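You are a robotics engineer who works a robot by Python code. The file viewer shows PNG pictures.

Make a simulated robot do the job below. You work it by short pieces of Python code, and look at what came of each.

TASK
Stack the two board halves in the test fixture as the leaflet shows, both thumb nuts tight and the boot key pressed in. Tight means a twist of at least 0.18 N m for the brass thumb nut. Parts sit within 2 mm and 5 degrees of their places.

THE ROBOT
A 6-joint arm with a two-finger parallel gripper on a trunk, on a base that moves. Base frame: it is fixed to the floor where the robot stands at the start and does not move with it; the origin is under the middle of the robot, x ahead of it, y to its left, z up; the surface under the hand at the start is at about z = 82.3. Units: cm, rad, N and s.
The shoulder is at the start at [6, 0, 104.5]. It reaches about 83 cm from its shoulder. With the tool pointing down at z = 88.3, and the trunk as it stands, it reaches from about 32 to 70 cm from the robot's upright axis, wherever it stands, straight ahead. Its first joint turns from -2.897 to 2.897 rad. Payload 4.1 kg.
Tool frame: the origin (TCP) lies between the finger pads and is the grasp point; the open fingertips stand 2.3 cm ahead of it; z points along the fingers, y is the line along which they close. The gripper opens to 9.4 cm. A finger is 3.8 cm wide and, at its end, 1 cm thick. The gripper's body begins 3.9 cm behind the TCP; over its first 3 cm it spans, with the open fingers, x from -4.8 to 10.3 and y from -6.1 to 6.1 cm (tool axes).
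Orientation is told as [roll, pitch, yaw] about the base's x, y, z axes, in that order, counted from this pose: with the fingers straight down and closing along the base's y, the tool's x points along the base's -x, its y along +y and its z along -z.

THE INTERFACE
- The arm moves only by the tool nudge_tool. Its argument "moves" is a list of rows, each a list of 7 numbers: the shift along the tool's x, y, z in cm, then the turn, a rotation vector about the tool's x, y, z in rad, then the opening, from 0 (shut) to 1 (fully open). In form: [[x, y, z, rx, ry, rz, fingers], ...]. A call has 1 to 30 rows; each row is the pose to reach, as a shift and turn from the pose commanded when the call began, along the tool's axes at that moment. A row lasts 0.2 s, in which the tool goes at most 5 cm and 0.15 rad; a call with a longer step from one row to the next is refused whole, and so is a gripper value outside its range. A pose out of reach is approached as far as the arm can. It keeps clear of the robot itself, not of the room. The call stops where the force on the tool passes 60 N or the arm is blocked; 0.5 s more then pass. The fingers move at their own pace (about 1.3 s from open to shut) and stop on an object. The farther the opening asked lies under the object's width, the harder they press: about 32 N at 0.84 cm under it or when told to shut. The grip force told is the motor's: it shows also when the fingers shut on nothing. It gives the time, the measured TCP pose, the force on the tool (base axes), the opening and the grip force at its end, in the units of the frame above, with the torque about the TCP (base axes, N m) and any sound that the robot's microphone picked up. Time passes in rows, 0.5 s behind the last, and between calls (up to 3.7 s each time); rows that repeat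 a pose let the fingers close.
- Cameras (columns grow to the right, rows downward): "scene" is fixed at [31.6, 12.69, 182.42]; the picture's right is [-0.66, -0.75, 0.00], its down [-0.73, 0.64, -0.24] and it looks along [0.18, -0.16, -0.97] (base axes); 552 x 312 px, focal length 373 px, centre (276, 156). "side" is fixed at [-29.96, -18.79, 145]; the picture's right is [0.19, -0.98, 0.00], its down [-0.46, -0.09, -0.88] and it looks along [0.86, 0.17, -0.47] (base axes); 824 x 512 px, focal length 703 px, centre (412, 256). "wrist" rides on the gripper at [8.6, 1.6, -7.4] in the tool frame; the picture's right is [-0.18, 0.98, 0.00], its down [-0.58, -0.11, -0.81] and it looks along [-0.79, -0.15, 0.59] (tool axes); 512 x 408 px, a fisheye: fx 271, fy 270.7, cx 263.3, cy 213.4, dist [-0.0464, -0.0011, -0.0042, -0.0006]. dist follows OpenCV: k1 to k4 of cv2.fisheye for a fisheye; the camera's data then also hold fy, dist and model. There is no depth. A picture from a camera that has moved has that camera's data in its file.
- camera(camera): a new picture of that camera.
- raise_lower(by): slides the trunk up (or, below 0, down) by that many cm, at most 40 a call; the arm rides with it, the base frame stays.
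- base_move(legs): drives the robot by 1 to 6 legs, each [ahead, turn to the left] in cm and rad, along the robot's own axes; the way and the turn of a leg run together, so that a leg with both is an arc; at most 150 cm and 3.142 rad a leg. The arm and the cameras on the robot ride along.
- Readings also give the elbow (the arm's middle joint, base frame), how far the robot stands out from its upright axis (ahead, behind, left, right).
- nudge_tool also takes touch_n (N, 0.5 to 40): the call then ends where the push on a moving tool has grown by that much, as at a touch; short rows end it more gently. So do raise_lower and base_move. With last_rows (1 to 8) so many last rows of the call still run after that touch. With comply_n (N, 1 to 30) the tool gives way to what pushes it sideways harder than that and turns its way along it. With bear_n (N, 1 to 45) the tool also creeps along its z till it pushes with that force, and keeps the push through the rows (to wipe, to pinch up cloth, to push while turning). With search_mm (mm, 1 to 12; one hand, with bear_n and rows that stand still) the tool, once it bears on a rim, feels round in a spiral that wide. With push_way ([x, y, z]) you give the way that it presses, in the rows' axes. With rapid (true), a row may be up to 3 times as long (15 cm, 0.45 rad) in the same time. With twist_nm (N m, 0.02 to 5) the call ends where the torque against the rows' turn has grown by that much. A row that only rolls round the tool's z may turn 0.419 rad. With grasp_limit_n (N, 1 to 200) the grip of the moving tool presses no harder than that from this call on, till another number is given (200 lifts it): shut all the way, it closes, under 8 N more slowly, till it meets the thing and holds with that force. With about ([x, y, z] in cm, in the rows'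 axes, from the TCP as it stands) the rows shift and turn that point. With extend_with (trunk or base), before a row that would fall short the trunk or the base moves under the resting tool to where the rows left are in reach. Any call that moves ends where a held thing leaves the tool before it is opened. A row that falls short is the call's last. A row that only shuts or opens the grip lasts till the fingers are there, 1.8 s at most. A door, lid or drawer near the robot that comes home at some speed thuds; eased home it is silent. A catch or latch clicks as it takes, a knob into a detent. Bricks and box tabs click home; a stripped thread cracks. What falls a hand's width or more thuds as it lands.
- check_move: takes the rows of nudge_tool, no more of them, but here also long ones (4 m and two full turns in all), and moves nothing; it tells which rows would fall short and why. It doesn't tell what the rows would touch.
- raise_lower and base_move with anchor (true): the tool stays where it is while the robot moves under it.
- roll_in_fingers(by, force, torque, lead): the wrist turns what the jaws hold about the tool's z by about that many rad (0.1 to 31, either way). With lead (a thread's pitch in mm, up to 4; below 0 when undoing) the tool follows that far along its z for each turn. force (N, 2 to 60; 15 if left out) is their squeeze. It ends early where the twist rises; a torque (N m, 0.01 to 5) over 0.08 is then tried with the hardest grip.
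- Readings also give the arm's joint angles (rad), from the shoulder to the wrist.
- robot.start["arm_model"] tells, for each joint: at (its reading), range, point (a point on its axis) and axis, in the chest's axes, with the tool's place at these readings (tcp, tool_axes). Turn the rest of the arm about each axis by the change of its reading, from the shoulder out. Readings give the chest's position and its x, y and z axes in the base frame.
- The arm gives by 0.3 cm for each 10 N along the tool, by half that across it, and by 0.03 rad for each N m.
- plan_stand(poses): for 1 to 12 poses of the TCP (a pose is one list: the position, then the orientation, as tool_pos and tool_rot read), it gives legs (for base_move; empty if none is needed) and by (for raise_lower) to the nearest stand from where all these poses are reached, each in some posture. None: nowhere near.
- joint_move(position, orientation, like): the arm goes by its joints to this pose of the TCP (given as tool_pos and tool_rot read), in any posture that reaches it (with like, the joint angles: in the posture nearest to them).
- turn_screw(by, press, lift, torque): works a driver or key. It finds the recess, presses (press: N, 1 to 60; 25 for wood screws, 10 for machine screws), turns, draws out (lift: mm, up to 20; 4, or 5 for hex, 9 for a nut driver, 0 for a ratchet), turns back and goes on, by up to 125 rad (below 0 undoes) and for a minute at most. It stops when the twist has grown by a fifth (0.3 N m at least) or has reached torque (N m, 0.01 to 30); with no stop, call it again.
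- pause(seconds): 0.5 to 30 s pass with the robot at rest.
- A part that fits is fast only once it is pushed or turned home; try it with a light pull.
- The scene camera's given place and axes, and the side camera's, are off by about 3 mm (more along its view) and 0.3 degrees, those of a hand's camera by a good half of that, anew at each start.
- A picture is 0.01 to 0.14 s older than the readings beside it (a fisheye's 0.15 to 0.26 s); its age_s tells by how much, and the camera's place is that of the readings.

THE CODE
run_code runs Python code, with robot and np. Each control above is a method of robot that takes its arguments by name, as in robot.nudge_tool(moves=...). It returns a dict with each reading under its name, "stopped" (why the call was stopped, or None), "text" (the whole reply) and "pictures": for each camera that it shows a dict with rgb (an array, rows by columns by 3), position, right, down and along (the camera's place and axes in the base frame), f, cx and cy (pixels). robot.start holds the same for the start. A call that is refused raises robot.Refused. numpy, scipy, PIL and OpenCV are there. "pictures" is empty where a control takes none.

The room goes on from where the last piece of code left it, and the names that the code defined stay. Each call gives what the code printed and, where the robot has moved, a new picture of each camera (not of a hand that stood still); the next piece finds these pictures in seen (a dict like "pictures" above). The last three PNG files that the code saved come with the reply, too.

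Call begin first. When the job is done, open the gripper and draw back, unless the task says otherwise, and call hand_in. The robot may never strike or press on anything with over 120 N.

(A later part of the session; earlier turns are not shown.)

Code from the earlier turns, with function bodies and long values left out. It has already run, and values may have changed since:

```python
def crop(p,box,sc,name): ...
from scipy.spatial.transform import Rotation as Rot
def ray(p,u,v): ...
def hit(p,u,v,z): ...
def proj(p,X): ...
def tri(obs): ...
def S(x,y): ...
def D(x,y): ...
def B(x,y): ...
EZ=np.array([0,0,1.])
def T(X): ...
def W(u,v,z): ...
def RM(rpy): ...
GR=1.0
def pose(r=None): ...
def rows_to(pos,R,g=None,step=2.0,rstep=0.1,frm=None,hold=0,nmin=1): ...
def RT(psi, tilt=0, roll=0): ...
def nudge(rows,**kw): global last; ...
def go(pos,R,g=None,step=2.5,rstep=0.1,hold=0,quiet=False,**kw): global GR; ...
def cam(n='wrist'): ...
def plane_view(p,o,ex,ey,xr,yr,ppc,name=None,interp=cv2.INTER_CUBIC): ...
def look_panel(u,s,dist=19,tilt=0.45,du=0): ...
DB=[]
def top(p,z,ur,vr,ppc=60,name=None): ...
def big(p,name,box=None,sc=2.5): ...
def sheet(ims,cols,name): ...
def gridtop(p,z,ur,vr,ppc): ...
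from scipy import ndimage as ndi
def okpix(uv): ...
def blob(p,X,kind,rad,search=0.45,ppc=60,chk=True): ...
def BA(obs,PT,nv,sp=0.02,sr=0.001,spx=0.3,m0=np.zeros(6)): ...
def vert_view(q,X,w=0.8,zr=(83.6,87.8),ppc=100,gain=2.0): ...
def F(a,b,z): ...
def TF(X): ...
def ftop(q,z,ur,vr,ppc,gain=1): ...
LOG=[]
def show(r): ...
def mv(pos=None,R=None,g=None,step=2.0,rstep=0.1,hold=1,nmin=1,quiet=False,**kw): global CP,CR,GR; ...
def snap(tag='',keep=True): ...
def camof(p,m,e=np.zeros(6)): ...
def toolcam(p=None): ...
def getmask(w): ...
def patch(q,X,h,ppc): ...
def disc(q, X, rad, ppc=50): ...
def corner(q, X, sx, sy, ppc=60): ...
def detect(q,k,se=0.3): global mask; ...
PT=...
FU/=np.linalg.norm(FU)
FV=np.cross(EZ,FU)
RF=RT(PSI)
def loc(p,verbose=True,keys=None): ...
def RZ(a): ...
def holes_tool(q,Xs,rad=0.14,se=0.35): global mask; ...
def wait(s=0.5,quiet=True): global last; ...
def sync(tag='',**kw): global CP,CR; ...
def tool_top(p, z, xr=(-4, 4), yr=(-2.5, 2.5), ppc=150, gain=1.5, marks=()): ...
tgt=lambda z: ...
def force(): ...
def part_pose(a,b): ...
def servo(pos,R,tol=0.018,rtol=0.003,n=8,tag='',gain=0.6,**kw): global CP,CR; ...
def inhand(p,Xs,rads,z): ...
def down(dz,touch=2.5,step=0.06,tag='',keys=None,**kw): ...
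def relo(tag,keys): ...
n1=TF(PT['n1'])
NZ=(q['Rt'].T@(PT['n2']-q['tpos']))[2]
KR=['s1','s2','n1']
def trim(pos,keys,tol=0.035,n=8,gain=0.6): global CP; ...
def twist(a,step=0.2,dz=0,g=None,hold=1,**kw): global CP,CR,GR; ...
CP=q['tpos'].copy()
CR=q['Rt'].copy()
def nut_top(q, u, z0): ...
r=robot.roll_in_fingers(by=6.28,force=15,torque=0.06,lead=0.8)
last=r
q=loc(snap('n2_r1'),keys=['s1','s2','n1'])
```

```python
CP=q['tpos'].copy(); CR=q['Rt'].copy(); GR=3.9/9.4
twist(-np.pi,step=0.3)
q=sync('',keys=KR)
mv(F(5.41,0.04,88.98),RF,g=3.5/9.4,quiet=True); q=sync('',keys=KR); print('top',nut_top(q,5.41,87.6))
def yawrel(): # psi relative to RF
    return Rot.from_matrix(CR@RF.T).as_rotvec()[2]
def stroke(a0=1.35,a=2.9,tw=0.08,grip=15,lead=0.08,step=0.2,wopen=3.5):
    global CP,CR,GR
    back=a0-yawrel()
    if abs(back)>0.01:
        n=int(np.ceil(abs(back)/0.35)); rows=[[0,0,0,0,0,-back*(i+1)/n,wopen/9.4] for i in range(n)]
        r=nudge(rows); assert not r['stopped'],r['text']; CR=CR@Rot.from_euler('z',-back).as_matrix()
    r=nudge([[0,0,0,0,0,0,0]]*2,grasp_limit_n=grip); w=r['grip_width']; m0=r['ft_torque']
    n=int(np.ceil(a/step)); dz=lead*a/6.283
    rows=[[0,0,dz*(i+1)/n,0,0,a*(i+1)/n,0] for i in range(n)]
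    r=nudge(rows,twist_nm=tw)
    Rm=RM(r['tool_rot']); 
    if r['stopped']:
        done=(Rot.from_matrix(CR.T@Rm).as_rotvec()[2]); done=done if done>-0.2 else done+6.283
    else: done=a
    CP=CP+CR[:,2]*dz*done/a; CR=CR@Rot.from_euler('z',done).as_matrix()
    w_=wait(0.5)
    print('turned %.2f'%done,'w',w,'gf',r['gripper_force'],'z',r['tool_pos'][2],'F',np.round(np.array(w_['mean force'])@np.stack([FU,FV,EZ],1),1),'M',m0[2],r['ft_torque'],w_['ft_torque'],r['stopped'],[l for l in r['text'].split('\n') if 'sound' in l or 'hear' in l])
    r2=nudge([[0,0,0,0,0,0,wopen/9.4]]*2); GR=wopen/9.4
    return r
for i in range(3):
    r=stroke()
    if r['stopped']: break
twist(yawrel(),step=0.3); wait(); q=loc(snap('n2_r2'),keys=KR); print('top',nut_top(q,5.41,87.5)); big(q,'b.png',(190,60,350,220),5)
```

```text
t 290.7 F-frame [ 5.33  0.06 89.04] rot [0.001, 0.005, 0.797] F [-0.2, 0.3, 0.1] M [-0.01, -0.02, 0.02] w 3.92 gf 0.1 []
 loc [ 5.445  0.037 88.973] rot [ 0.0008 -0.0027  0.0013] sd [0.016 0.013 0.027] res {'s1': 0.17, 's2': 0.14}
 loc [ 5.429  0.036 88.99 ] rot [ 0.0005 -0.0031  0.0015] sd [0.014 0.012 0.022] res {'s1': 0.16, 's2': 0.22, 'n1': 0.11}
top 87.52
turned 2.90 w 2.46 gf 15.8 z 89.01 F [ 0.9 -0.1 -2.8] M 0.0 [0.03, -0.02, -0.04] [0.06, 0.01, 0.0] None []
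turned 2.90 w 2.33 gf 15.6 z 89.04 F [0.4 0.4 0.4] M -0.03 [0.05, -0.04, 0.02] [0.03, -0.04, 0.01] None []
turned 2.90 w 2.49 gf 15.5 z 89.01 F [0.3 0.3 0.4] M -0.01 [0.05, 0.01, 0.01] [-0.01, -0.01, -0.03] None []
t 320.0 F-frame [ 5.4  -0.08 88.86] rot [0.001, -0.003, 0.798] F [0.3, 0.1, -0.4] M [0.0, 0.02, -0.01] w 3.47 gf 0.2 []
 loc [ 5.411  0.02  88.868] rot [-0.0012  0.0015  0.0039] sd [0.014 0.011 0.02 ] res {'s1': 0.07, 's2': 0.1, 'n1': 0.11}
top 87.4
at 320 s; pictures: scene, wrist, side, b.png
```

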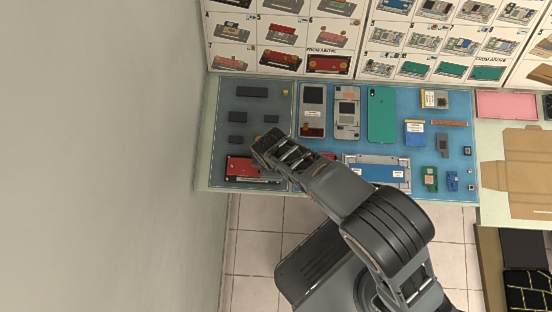

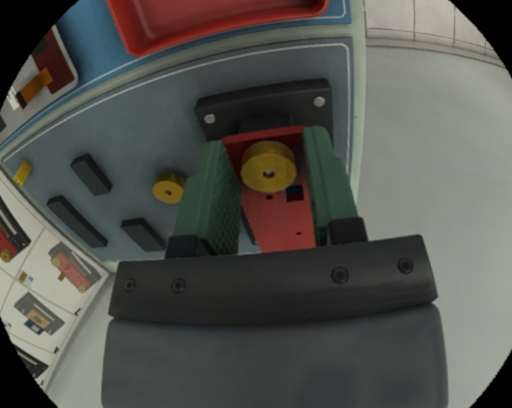

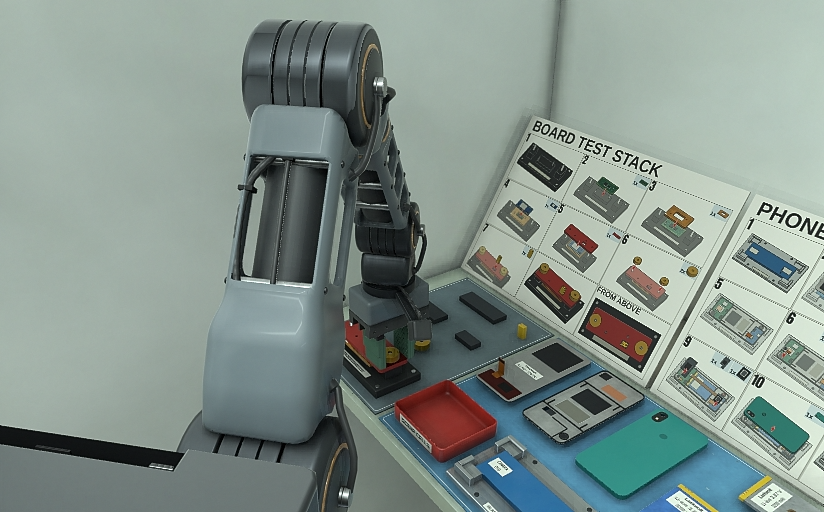

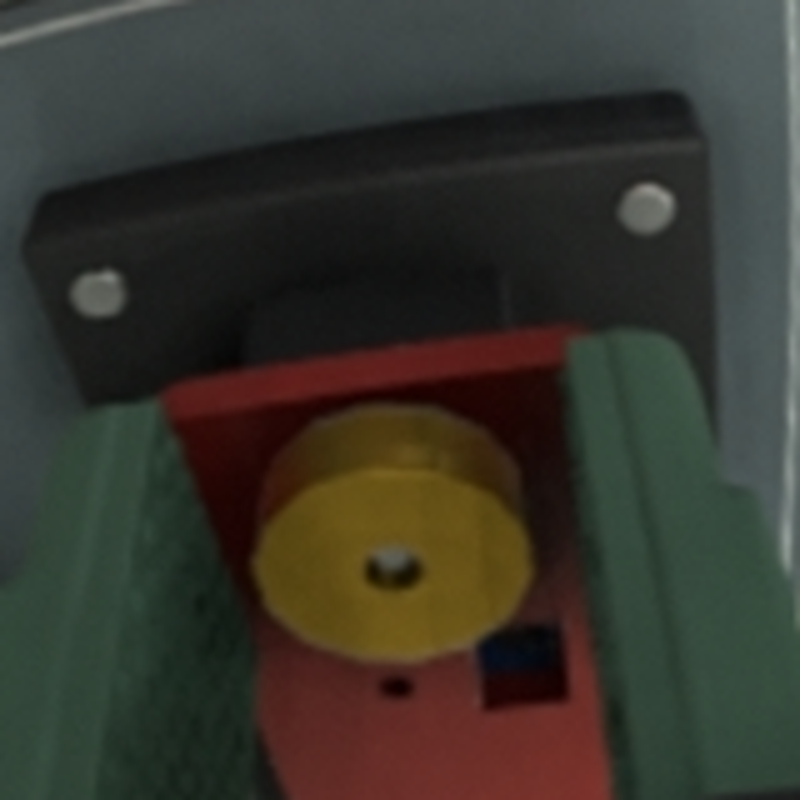

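```python
for i in range(9):
    r=stroke()
    if r['stopped']: break
twist(yawrel(),step=0.3); wait(); q=loc(snap('n2_r3'),keys=KR); print('top',nut_top(q,5.41,87.3)); big(q,'b.png',(190,60,350,220),5)
```

```text
turned 2.90 w 2.5 gf 14.7 z 88.84 F [0.3 0.1 0.1] M -0.03 [0.02, 0.0, -0.02] [-0.01, -0.03, -0.01] None []
turned 2.90 w 2.37 gf 15.5 z 88.94 F [ 0.1 -0.2  2.6] M -0.03 [0.1, -0.05, 0.0] [0.0, 0.01, 0.0] None []
turned 2.36 w 2.43 gf 14.2 z 88.86 F [0.3 0.6 0.4] M -0.01 [0.04, -0.02, -0.06] [0.01, -0.01, 0.05] stopped in row 13: the torque grew by the amount asked; the commanded pose is now the measured one []
t 348.7 F-frame [ 5.41 -0.04 88.79] rot [0.005, 0.001, 0.799] F [-0.6, -0.1, -0.4] M [-0.04, -0.02, -0.03] w 3.54 gf 0.0 []
 loc [ 5.353  0.054 88.686] rot [-0.0042 -0.0024  0.0009] sd [0.015 0.011 0.021] res {'s1': 0.22, 's2': 0.15, 'n1': 0.08}
top 87.31
at 349 s; pictures: scene, wrist, side, b.png
```

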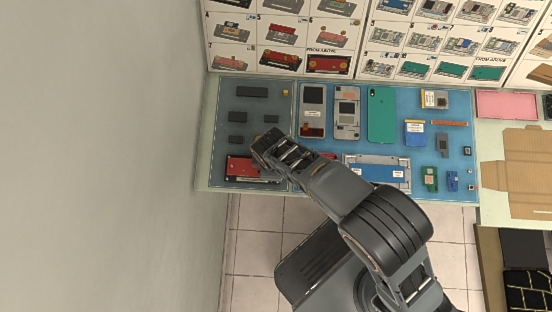

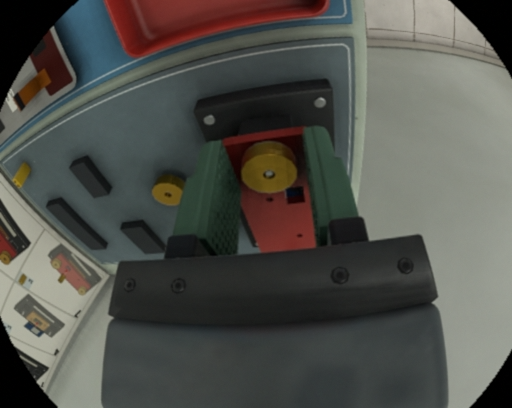

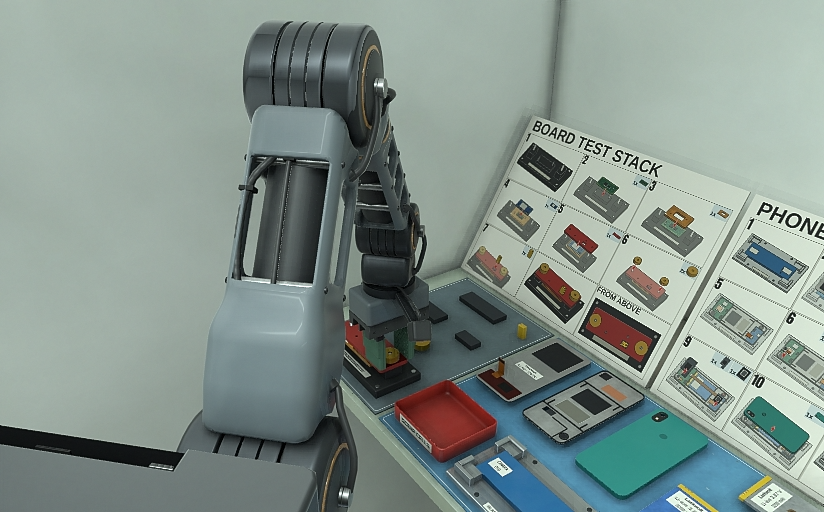

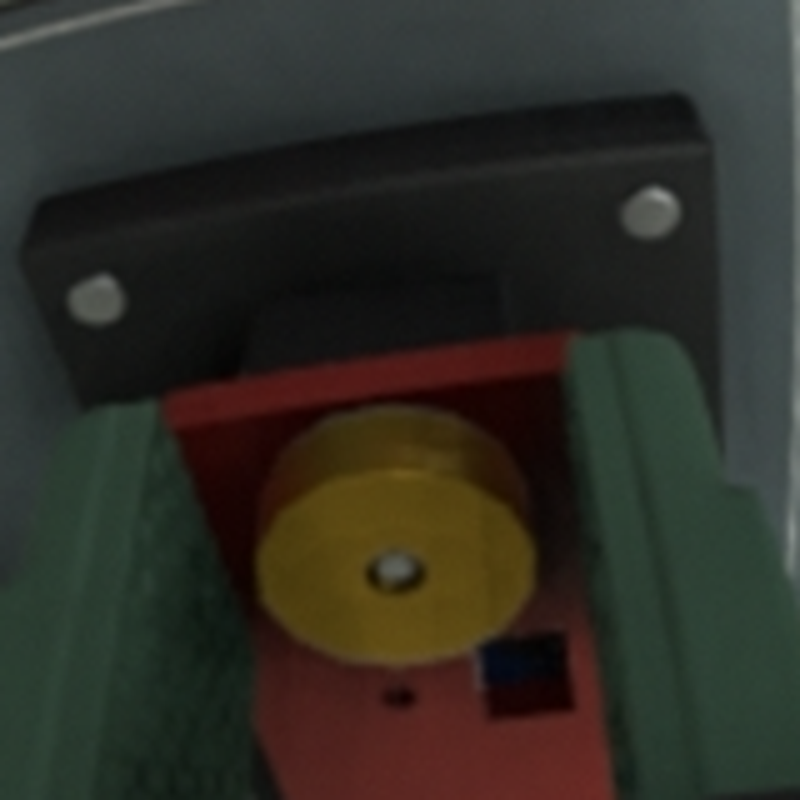

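```python
CP=q['tpos'].copy(); CR=q['Rt'].copy()
mv(F(5.41,0.04,91.3),RF,g=3.7/9.4,step=1,quiet=True)
mv(F(n1[0],n1[1],91),RF,quiet=True)
KN=['s1','s2','s3','n1','r4','r3']
mv(F(n1[0],n1[1]+0.03,87),RF,quiet=True); q=sync('n1_hover',keys=KN)
mv(F(n1[0],n1[1]+0.03,85.05),RF,step=0.3,touch_n=4); q=sync('n1_low',keys=KN)
q=trim(F(n1[0],n1[1]+0.03,85.05),KN,tol=0.05,n=4); big(q,'a.png')
print((q['Rt'].T@(PT['n1']-q['tpos'])).round(3))
```

```text
loc [ 1.204  8.325 86.995] rot [0.0026 0.0047 0.0002] sd [0.007 0.014 0.017] res {'s2': 0.02, 'r4': 0.14, 'r3': 0.23}
t 355.1 F-frame [ 1.23  8.24 85.25] rot [0.003, 0.0, 0.791] F [0.0, 0.3, 0.2] M [0.01, -0.02, -0.01] w 3.74 gf 0.1 []
 loc [ 1.194  8.353 85.135] rot [-0.0024  0.0005 -0.0011] sd [0.006 0.013 0.014] res {'s2': 0.07, 'r4': 0.16, 'r3': 0.12}
 err [-0.015  0.005  0.087]
[0.016 0.032 1.491]
at 356 s; pictures: scene, wrist, side, a.png
```

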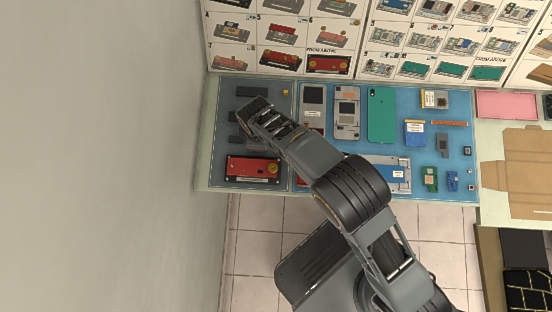

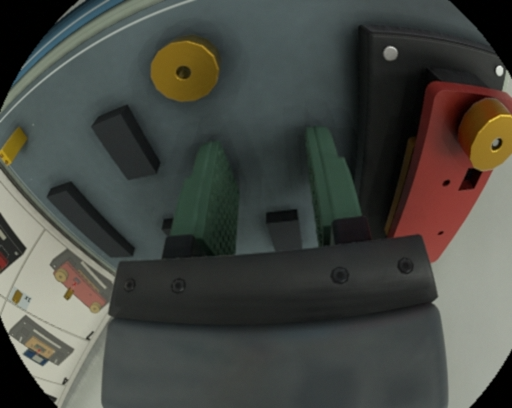

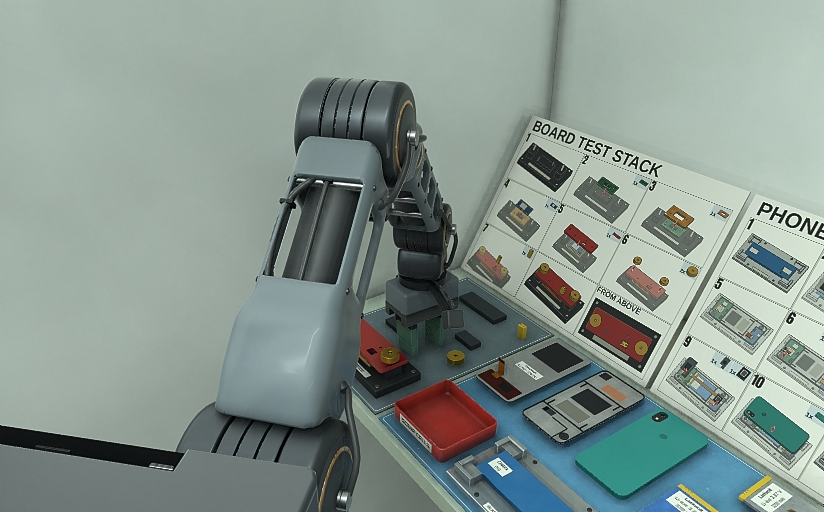

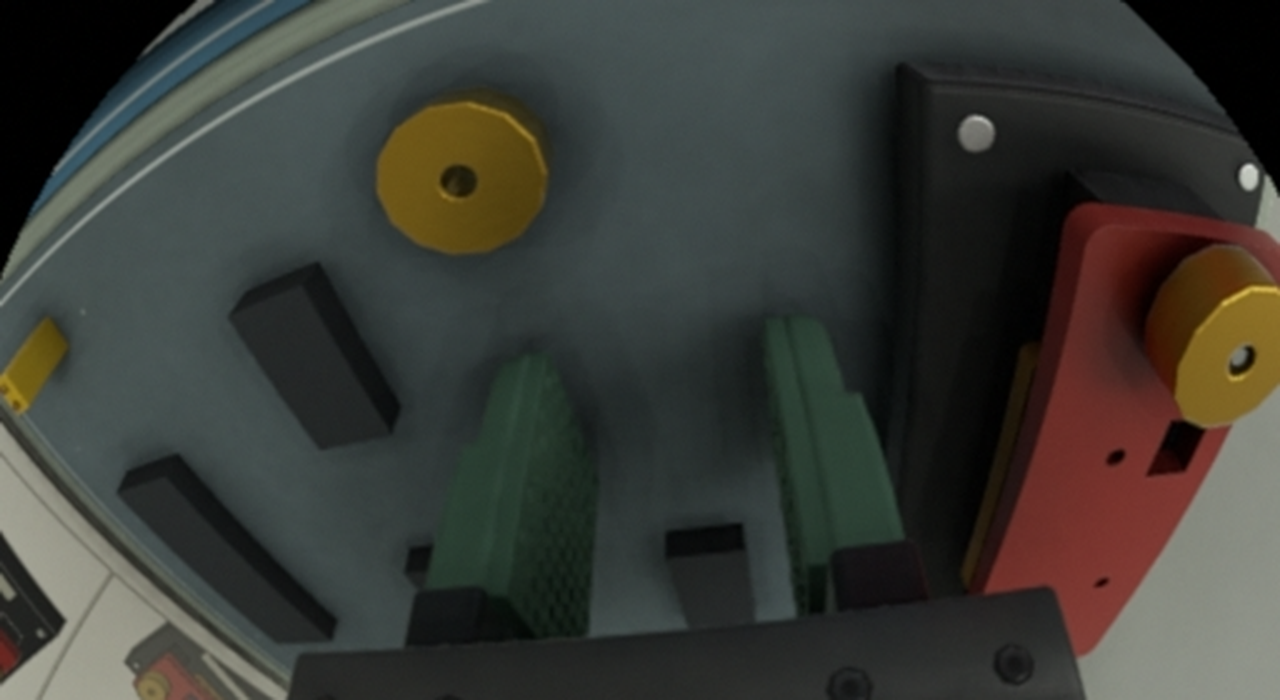

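```python
for cp,cr,r in LOG[-4:]:
    print(TF(cp).round(2)); show(r)
byt={p['tag']:p for p in DB}
big(byt['n1_hover'],'a.png')
KF=['s1','s2','s3','r4','r3']
qh=loc(byt['n1_hover'],keys=KF); ql=loc(byt['n1_low'],keys=KF)
X=hit(ql,458/2.5-.5,181/2.5-.5,83.645); print(TF(X))
for q_ in(qh,ql):
    mask=getmask(q_['w']); b=blob(q_,X,'dark',.25,0.4); print(b and TF(hit(q_,*b[0],83.645)))
crop(seen['side'],(340,280,560,420),5,'b.png')
```

```text
[ 5.41  0.04 91.3 ]
t 350.4 F-frame [ 5.48  0.07 91.28] rot [0.005, -0.007, 0.792] F [0.0, -0.5, -0.3] M [0.01, -0.02, -0.05] w 3.74 gf 0.1 []
[ 1.21  8.32 91.  ]
t 351.9 F-frame [ 1.31  8.26 91.02] rot [0.0, -0.005, 0.794] F [0.7, 0.4, 0.6] M [-0.01, 0.01, 0.0] w 3.74 gf 0.1 []
[ 1.21  8.35 87.  ]
t 352.9 F-frame [ 1.25  8.18 86.99] rot [-0.001, -0.005, 0.792] F [-0.1, -0.4, 0.7] M [0.0, 0.02, 0.02] w 3.74 gf 0.0 []
[ 1.21  8.35 85.05]
t 355.1 F-frame [ 1.23  8.24 85.25] rot [0.003, 0.0, 0.791] F [0.0, 0.3, 0.2] M [0.01, -0.02, -0.01] w 3.74 gf 0.1 []
 loc [ 1.204  8.325 86.995] rot [0.0026 0.0047 0.0002] sd [0.007 0.014 0.017] res {'s2': 0.02, 'r4': 0.14, 'r3': 0.23}
 loc [ 1.194  8.353 85.135] rot [-0.0024  0.0005 -0.0011] sd [0.006 0.013 0.014] res {'s2': 0.07, 'r4': 0.16, 'r3': 0.12}
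[ 7.03564715 10.39494589 83.645     ]
[ 7.01571166 10.38774718 83.645     ]
[ 7.03108923 10.3704446  83.645     ]
at 356 s; pictures: a.png, b.png
```

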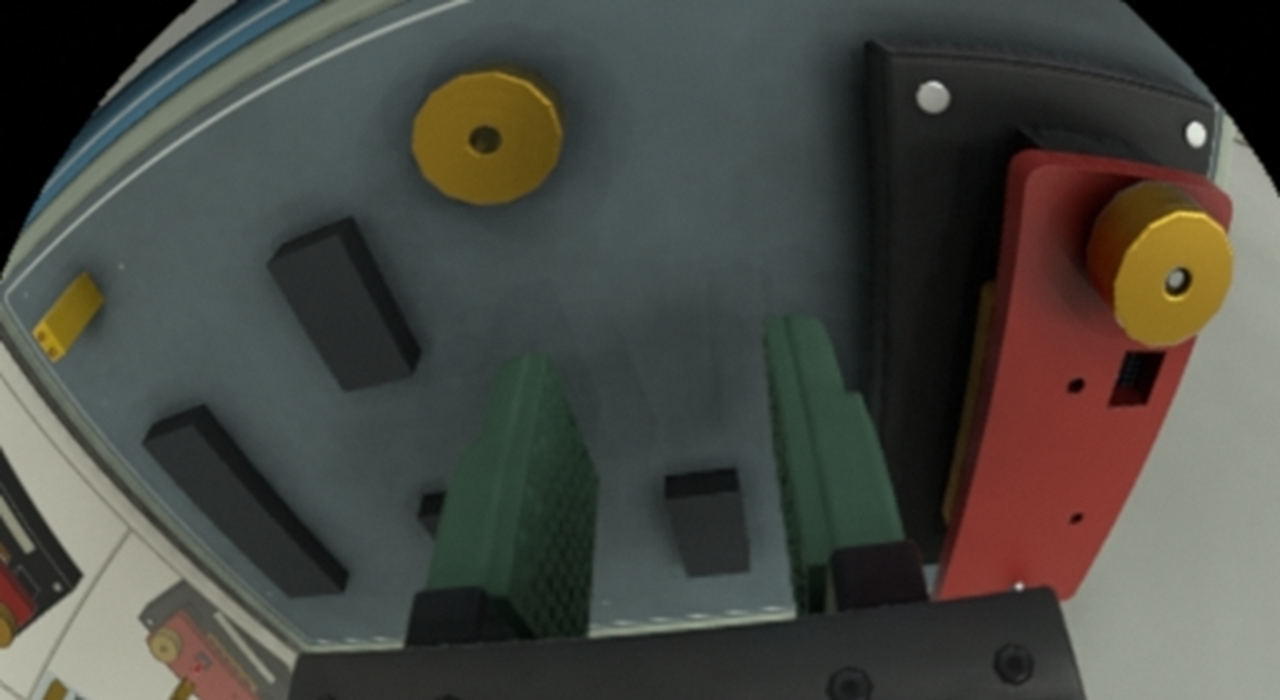

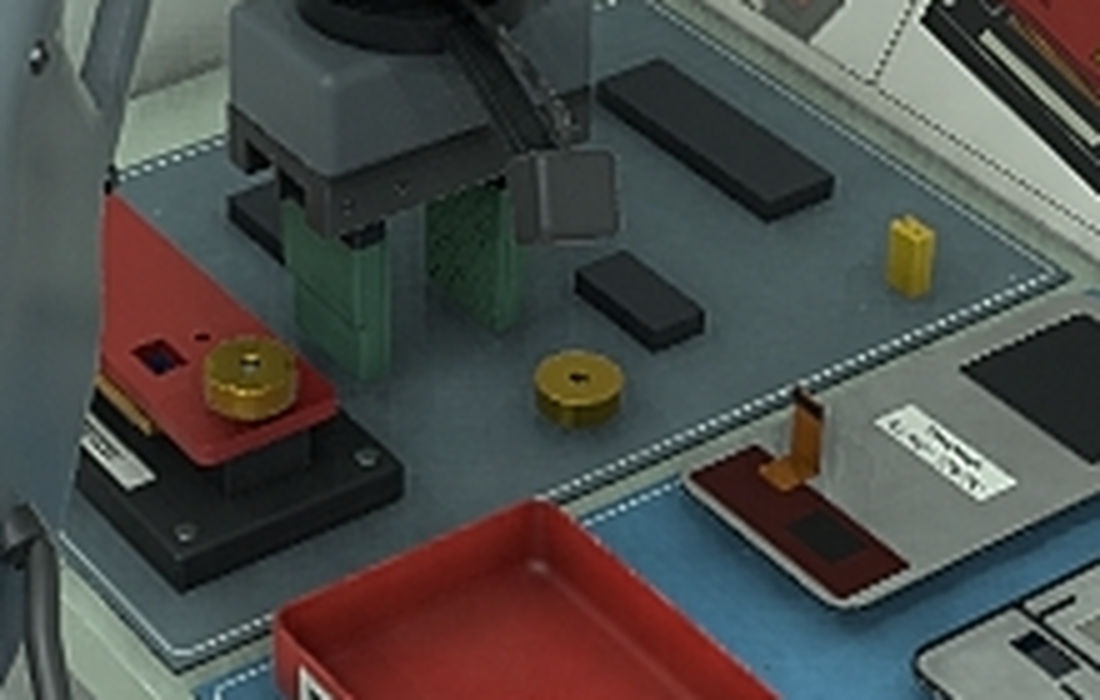

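```python
PT['n1']=F(7.02,10.38,83.645); n1=TF(PT['n1'])
CP=q['tpos'].copy(); CR=q['Rt'].copy()
mv(CP+[0,0,3.5],RF,g=3.5/9.4,quiet=True)
mv(F(n1[0],n1[1]+0.03,88.6),RF,quiet=True)
KN=['s1','s2','n1','r4']
mv(F(n1[0],n1[1]+0.03,86.8),RF,quiet=True); q=sync('n1_hover2',keys=KN)
b=detect(q,'n1',0.3); assert b is not None
print(TF(hit(q,*b[0],83.645)))
mv(F(n1[0],n1[1]+0.03,85.05),RF,step=0.3,touch_n=4); q=sync('n1_low2',keys=KN)
q=trim(F(n1[0],n1[1]+0.03,85.05),KN,tol=0.05,n=4); big(q,'a.png')
NZ=(q['Rt'].T@(PT['n1']-q['tpos']))[2]; print((q['Rt'].T@(PT['n1']-q['tpos'])).round(3),inhand(q,[(0,0)],[.27],NZ))
```

```text
loc [ 7.024 10.407 86.737] rot [-0.0032 -0.005   0.0012] sd [0.011 0.013 0.016] res {'s1': 0.44, 's2': 0.32, 'n1': 0.02, 'r4': 0.19}
[ 7.01938146 10.38087969 83.645     ]
t 361.8 F-frame [ 7.07 10.47 84.98] rot [-0.001, -0.001, 0.795] F [0.1, 0.6, 0.3] M [0.03, -0.01, 0.0] w 3.55 gf 0.2 []
 loc [ 6.988 10.498 85.021] rot [0.0022 0.0004 0.0022] sd [0.012 0.013 0.015] res {'s1': 0.62, 's2': 0.55, 'n1': 0.05, 'r4': 0.23}
 err [-0.032  0.085 -0.022]
 err [-0.034  0.088 -0.022]
 err [-0.026 -0.016 -0.027]
[0.027 0.016 1.377] [[0.024 0.014]]
at 365 s; pictures: scene, wrist, side, a.png
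```

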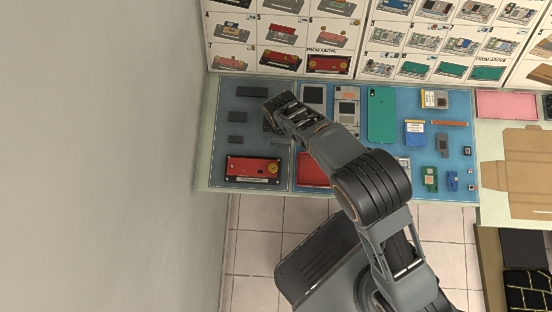

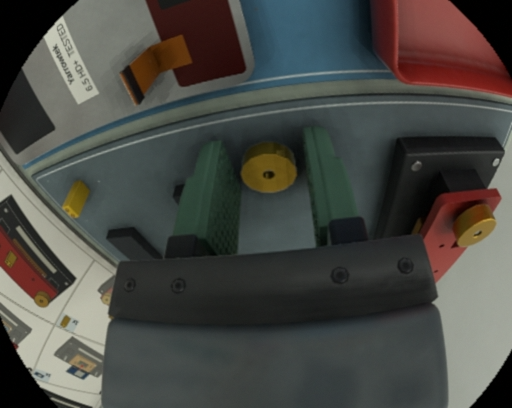

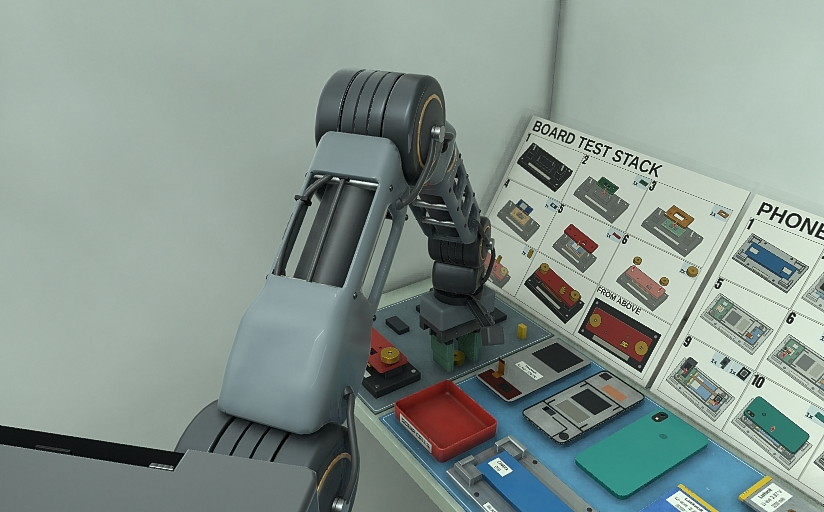

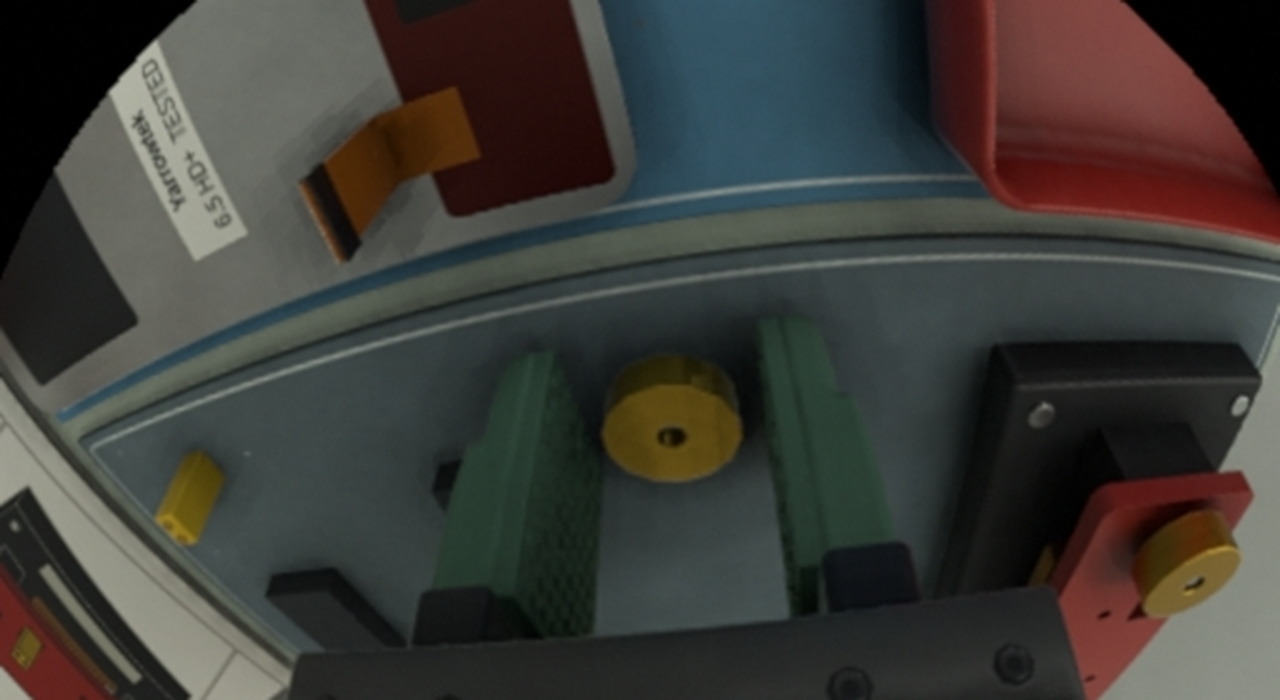

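```python
CP=q['tpos'].copy(); CR=q['Rt'].copy()
mv(g=0,hold=3,grasp_limit_n=20)
mv(CP+[0,0,1.0],step=0.2,quiet=True); print(force(),last['grip_width'])
p=snap('n1_lift'); print(inhand(p,[(0,0)],[.27],NZ))
im1=tool_top(p,NZ,xr=(-2.5,3),yr=(-2,2),ppc=120,marks=[(0,0,.3),(0,0,1.3)])
mv(CP+[0,0,5.5],quiet=True)
mv(F(-2,1,91.5),RF,quiet=True)
mv(F(-5.41,0.045,91.3),RF,quiet=True)
KLf=['s3','s4','r3','r4','l2','l4']
mv(F(-5.41,0.045,90.5),RF,quiet=True); q=sync('n1_over',keys=KLf); big(q,'a.png')
sheet([im1,tool_top(q,NZ,xr=(-2.5,3),yr=(-2,2),ppc=120,marks=[(0,0,.3),(0,0,1.3)])],2,'b.png')
```

```text
t 366.4 F-frame [ 7.12 10.38 85.09] rot [-0.001, -0.001, 0.795] F [-0.2, -0.1, 1.1] M [-0.03, 0.0, -0.02] w 2.49 gf 18.6 ['mean force: [-0.14, -0.08, 0.02]']
[-0.18 -0.15 -0.76] 2.49
[[-0.036  0.02 ]]
 loc [-5.334 -0.002 90.631] rot [0.0012 0.0009 0.001 ] sd [0.011 0.01  0.024] res {'s3': 3.52, 's4': 0.24, 'r3': 0.26, 'r4': 0.21, 'l4': 0.09}
at 374 s; pictures: scene, wrist, side, a.png, b.png
```

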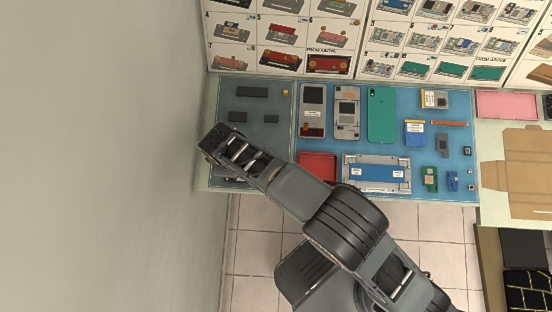

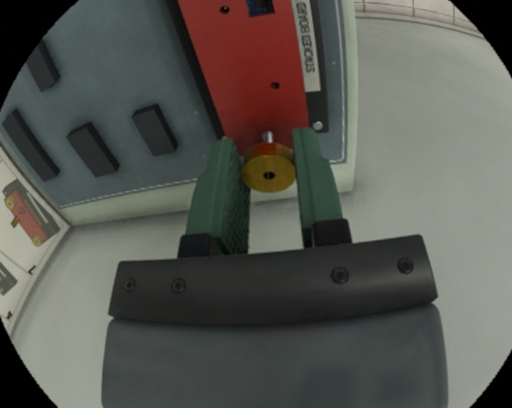

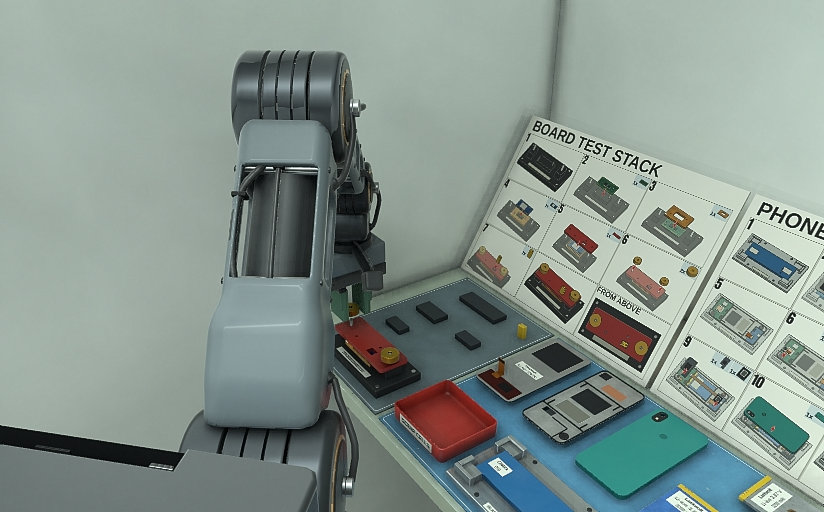

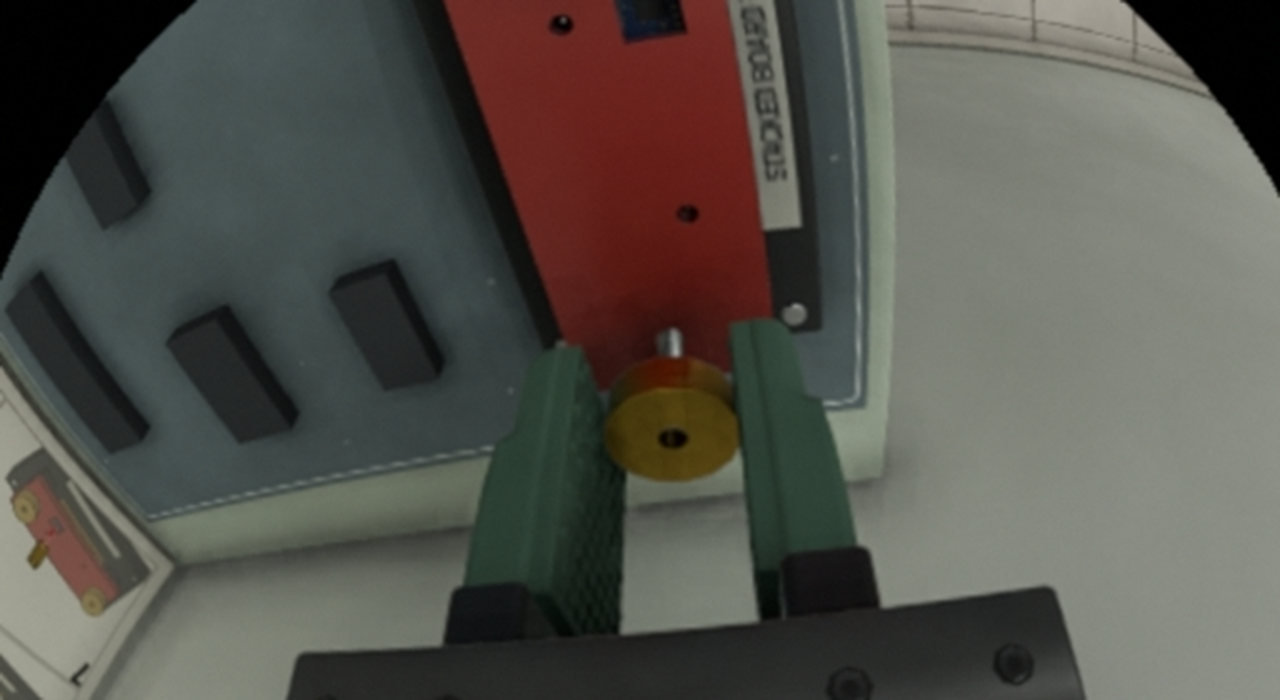

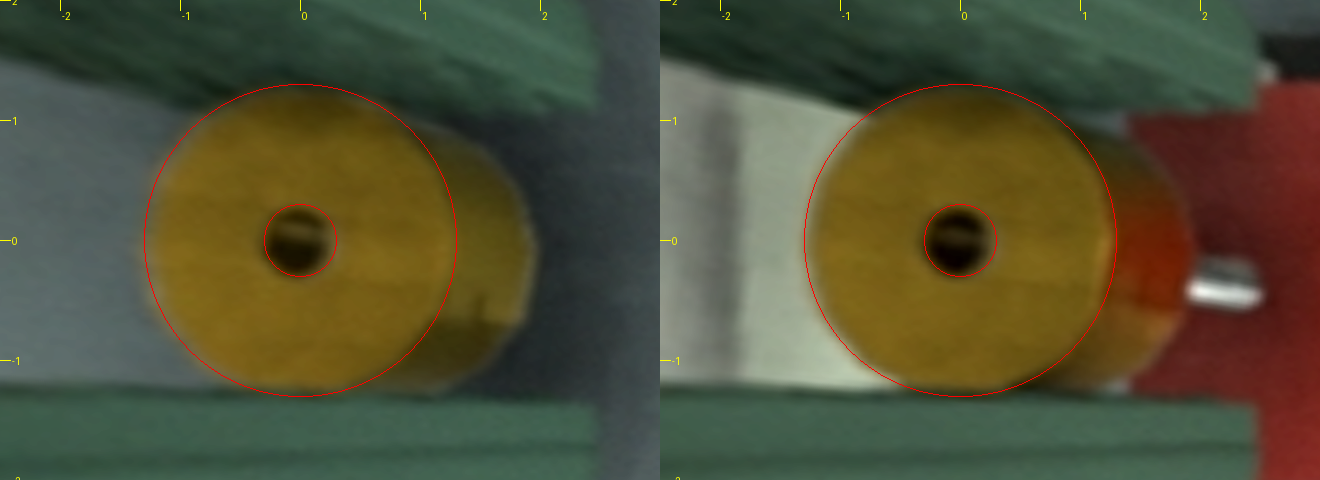

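```python
KLf=['s4','r3','r4','l4']
mv(F(-5.375,0.04,90.05),RF,step=0.3,quiet=True)
q=trim(F(-5.375,0.04,90.05),KLf,tol=0.04)
CP=q['tpos'].copy(); CR=q['Rt'].copy()
q=down(1.3,touch=2.5,step=0.05,keys=KLf); big(q,'a.png',(190,60,350,220),5); print(inhand(q,[(0,0)],[.27],NZ))
```

```text
err [ 0.024 -0.019 -0.017]
stop: stopped in row 20: the force o F [ 1.06 -0.51 -0.09] M [0.01, 0.04, 0.01] w 2.49 []
 loc [-5.372  0.017 89.104] rot [0.0017 0.0004 0.0012] sd [0.01  0.008 0.022] res {'r3': 0.06, 'r4': 0.16, 'l4': 0.19}
[[-0.007  0.019]]
at 380 s; pictures: scene, wrist, side, a.png
```

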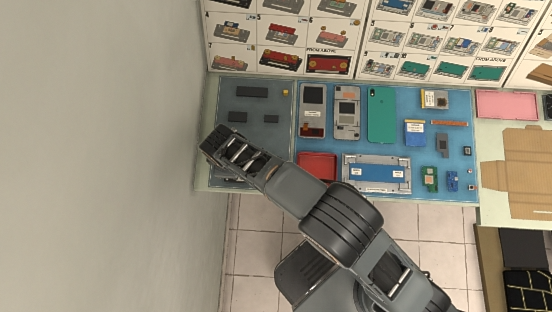

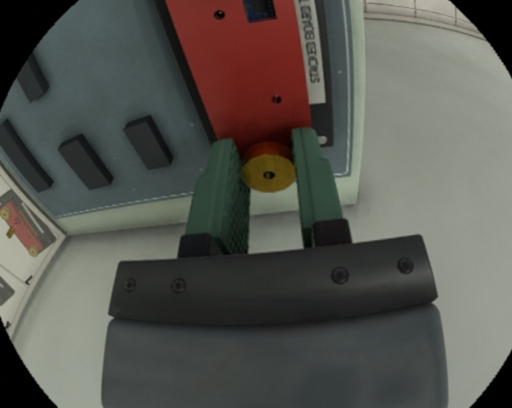

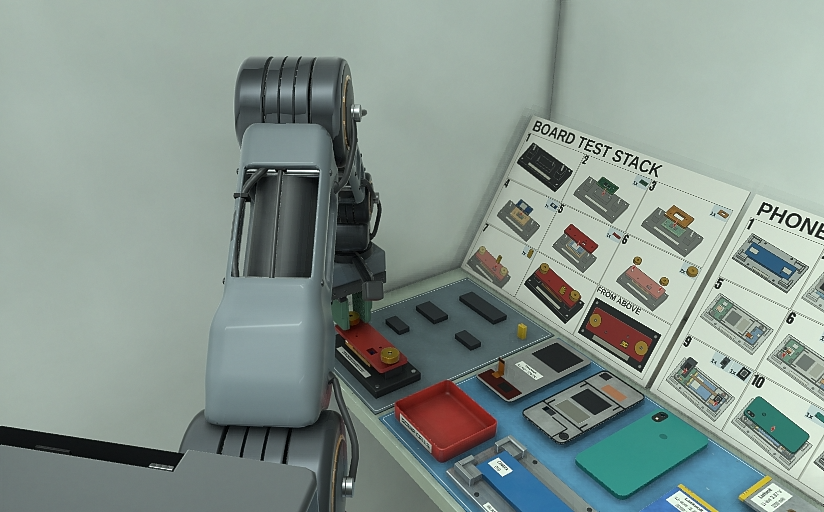

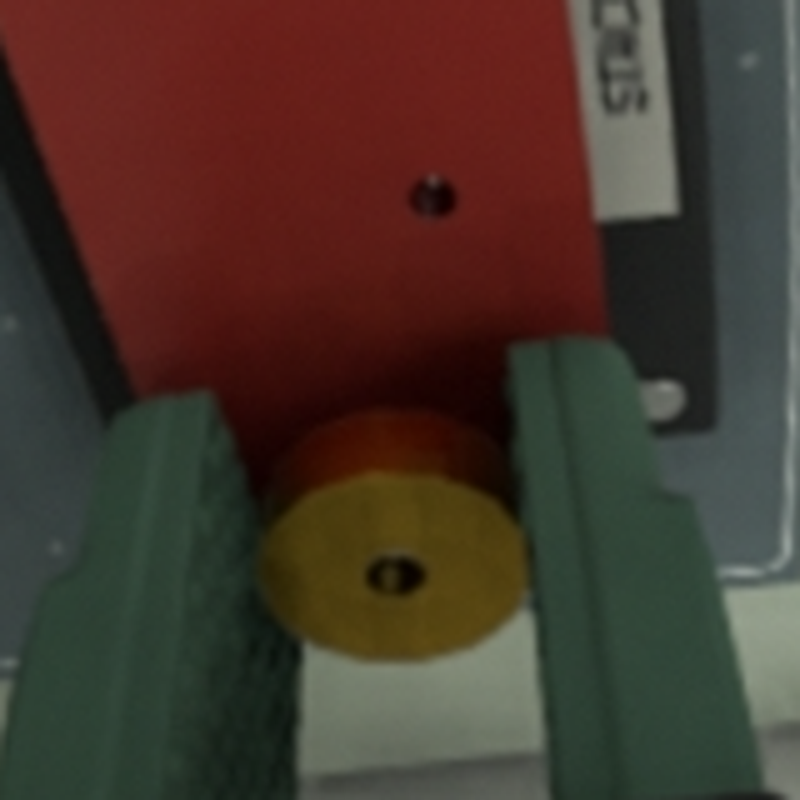

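```python
cp0,cr0=CP.copy(),CR.copy()
r=twist(1.5,step=0.15,bear_n=3,twist_nm=0.1); print(force(),last['ft_torque'])
assert not r['stopped']
CP=np.r_[cp0[:2],89.0]; CR=cr0@Rot.from_euler('z',1.5).as_matrix()
mv(CP+[0,0,0.08],quiet=True)
mv(g=3.5/9.4,hold=1,quiet=True)
twist(-1.5,step=0.3)
q=sync('n1_open',keys=KLf)
mv(F(-5.41,0.04,89.05),RF,quiet=True); wait(); q=loc(snap('',False),keys=KLf); print('top',nut_top(q,-5.41,87.6))
TOT=1.5
for i in range(3):
    r=stroke()
    if r['stopped']: break
twist(yawrel(),step=0.3); wait(); q=loc(snap('n1_r2'),keys=KLf); print('top',nut_top(q,-5.41,87.5)); big(q,'b.png',(190,60,350,220),5)
```

```text
t 382.5 F-frame [-5.41  0.13 89.08] rot [0.004, 0.0, -0.709] F [1.1, 0.0, 3.7] M [-0.07, 0.06, 0.01] w 2.49 gf 19.1 []
[ 0.06 -0.16  2.82] [-0.04, 0.01, 0.03]
t 386.3 F-frame [-5.38  0.05 89.06] rot [0.003, -0.004, 0.795] F [-0.7, -1.2, 1.0] M [0.01, 0.02, 0.0] w 3.52 gf 0.2 []
 loc [-5.383  0.04  89.054] rot [-0.003   0.0044 -0.0022] sd [0.009 0.008 0.021] res {'r3': 0.09, 'r4': 0.13, 'l4': 0.11}
 loc [-5.371  0.04  89.057] rot [ 0.0031 -0.0014 -0.0034] sd [0.009 0.008 0.021] res {'r3': 0.12, 'r4': 0.1, 'l4': 0.09}
top 87.61
turned 2.90 w 2.4 gf 14.7 z 88.99 F [ 0.2  0.2 -0.1] M -0.02 [0.01, -0.04, 0.02] [-0.03, -0.06, -0.05] None []
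turned 2.90 w 2.5 gf 15.5 z 88.98 F [0.5 0.  0.4] M -0.01 [0.0, 0.0, 0.03] [-0.01, 0.0, -0.04] None []
turned 2.90 w 2.52 gf 15.5 z 88.94 F [ 0.4 -2.4  0.7] M 0.0 [0.04, 0.0, 0.02] [-0.04, 0.04, 0.02] None []
t 413.5 F-frame [-5.38 -0.05 88.88] rot [-0.002, 0.001, 0.796] F [-0.3, -0.2, 0.1] M [-0.01, -0.01, 0.0] w 3.53 gf 0.0 []
 loc [-5.401  0.019 88.907] rot [ 0.0021 -0.0007 -0.0025] sd [0.009 0.008 0.02 ] res {'r3': 0.13, 'r4': 0.11, 'l4': 0.0}
top 87.5
at 414 s; pictures: scene, wrist, side, b.png
```

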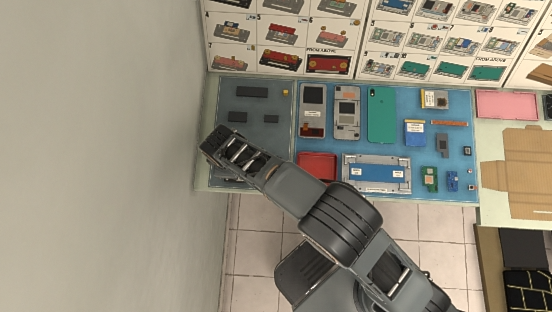

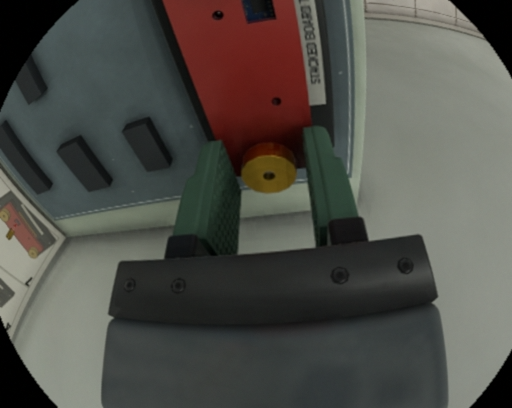

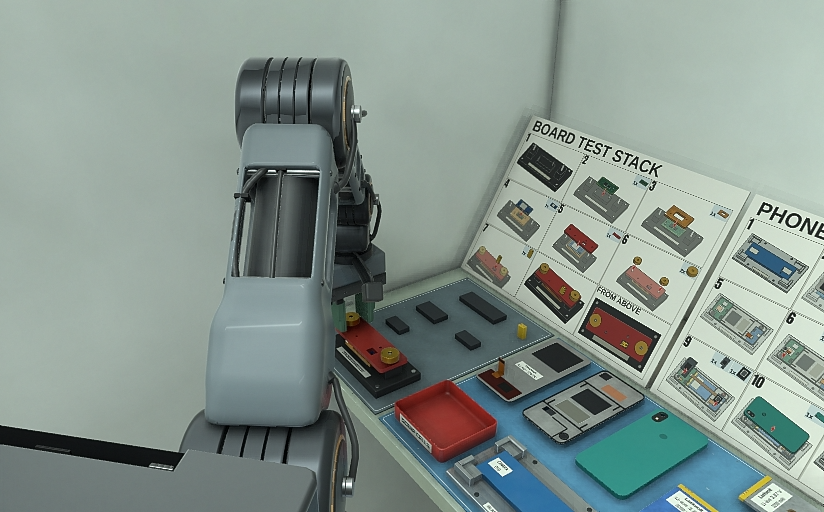

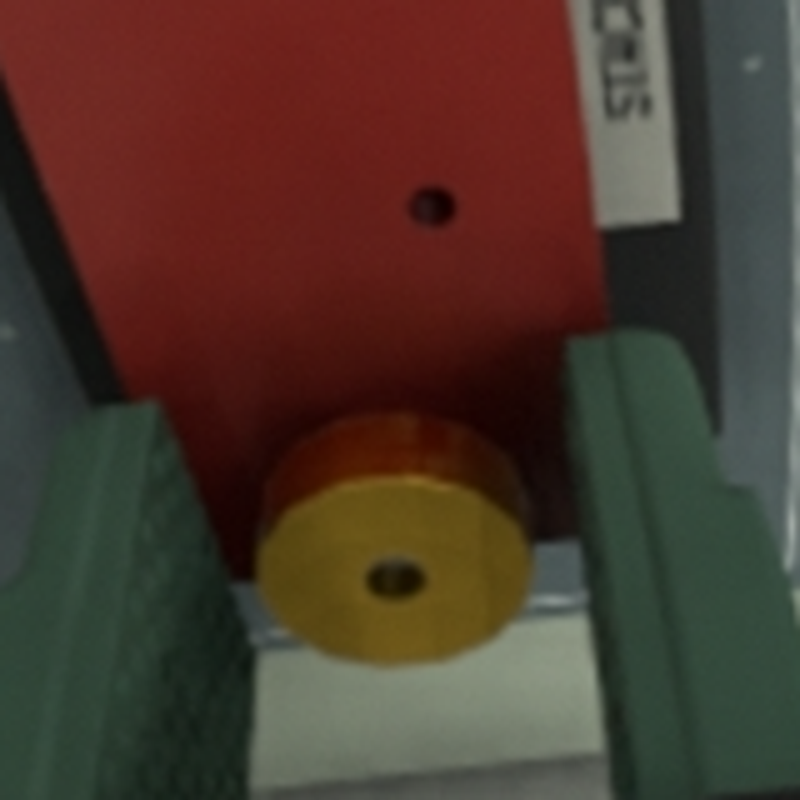

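```python
for i in range(8):
    r=stroke(step=0.2 if i<4 else 0.1)
    if r['stopped']: break
twist(yawrel(),step=0.3); wait(); q=loc(snap('n1_r3'),keys=KLf); print('top',nut_top(q,-5.41,87.3)); big(q,'b.png',(190,60,350,220),5)
```

```text
turned 2.90 w 2.4 gf 14.4 z 88.95 F [-0.   0.2  2.7] M -0.02 [0.06, 0.0, 0.04] [0.0, 0.0, -0.03] None []
turned 2.90 w 2.45 gf 14.9 z 88.85 F [ 0.9 -0.4 -0.2] M -0.02 [0.04, -0.03, 0.06] [-0.01, 0.04, -0.03] None []
turned 2.90 w 2.52 gf 14.9 z 88.85 F [ 0.2 -0.1  0.1] M 0.0 [-0.01, 0.02, 0.02] [0.01, 0.03, -0.02] None []
turned 2.90 w 2.41 gf 15.0 z 88.79 F [-0.1 -0.1  0.8] M -0.01 [0.0, -0.03, 0.02] [0.0, 0.01, 0.0] None []
turned 2.90 w 2.51 gf 15.5 z 88.56 F [-0.2  0.1 -0.1] M 0.01 [0.01, -0.02, 0.04] [0.02, -0.02, -0.02] None []
turned 0.38 w 2.5 gf 15.0 z 88.7 F [-0.5 -0.1  0.2] M 0.02 [-0.01, 0.01, -0.09] [0.04, -0.04, -0.05] stopped in row 5: the torque grew by the amount asked; the commanded pose is now the measured one []
t 466.6 F-frame [-5.46 -0.13 88.57] rot [-0.003, 0.004, 0.793] F [0.2, -0.1, -0.3] M [0.01, 0.0, -0.03] w 3.51 gf 0.0 []
 loc [-5.505 -0.06  88.618] rot [ 0.0013 -0.0054  0.005 ] sd [0.01  0.009 0.021] res {'r3': 0.15, 'r4': 0.22, 'l4': 0.19}
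top 87.31
at 467 s; pictures: scene, wrist, side, b.png
```

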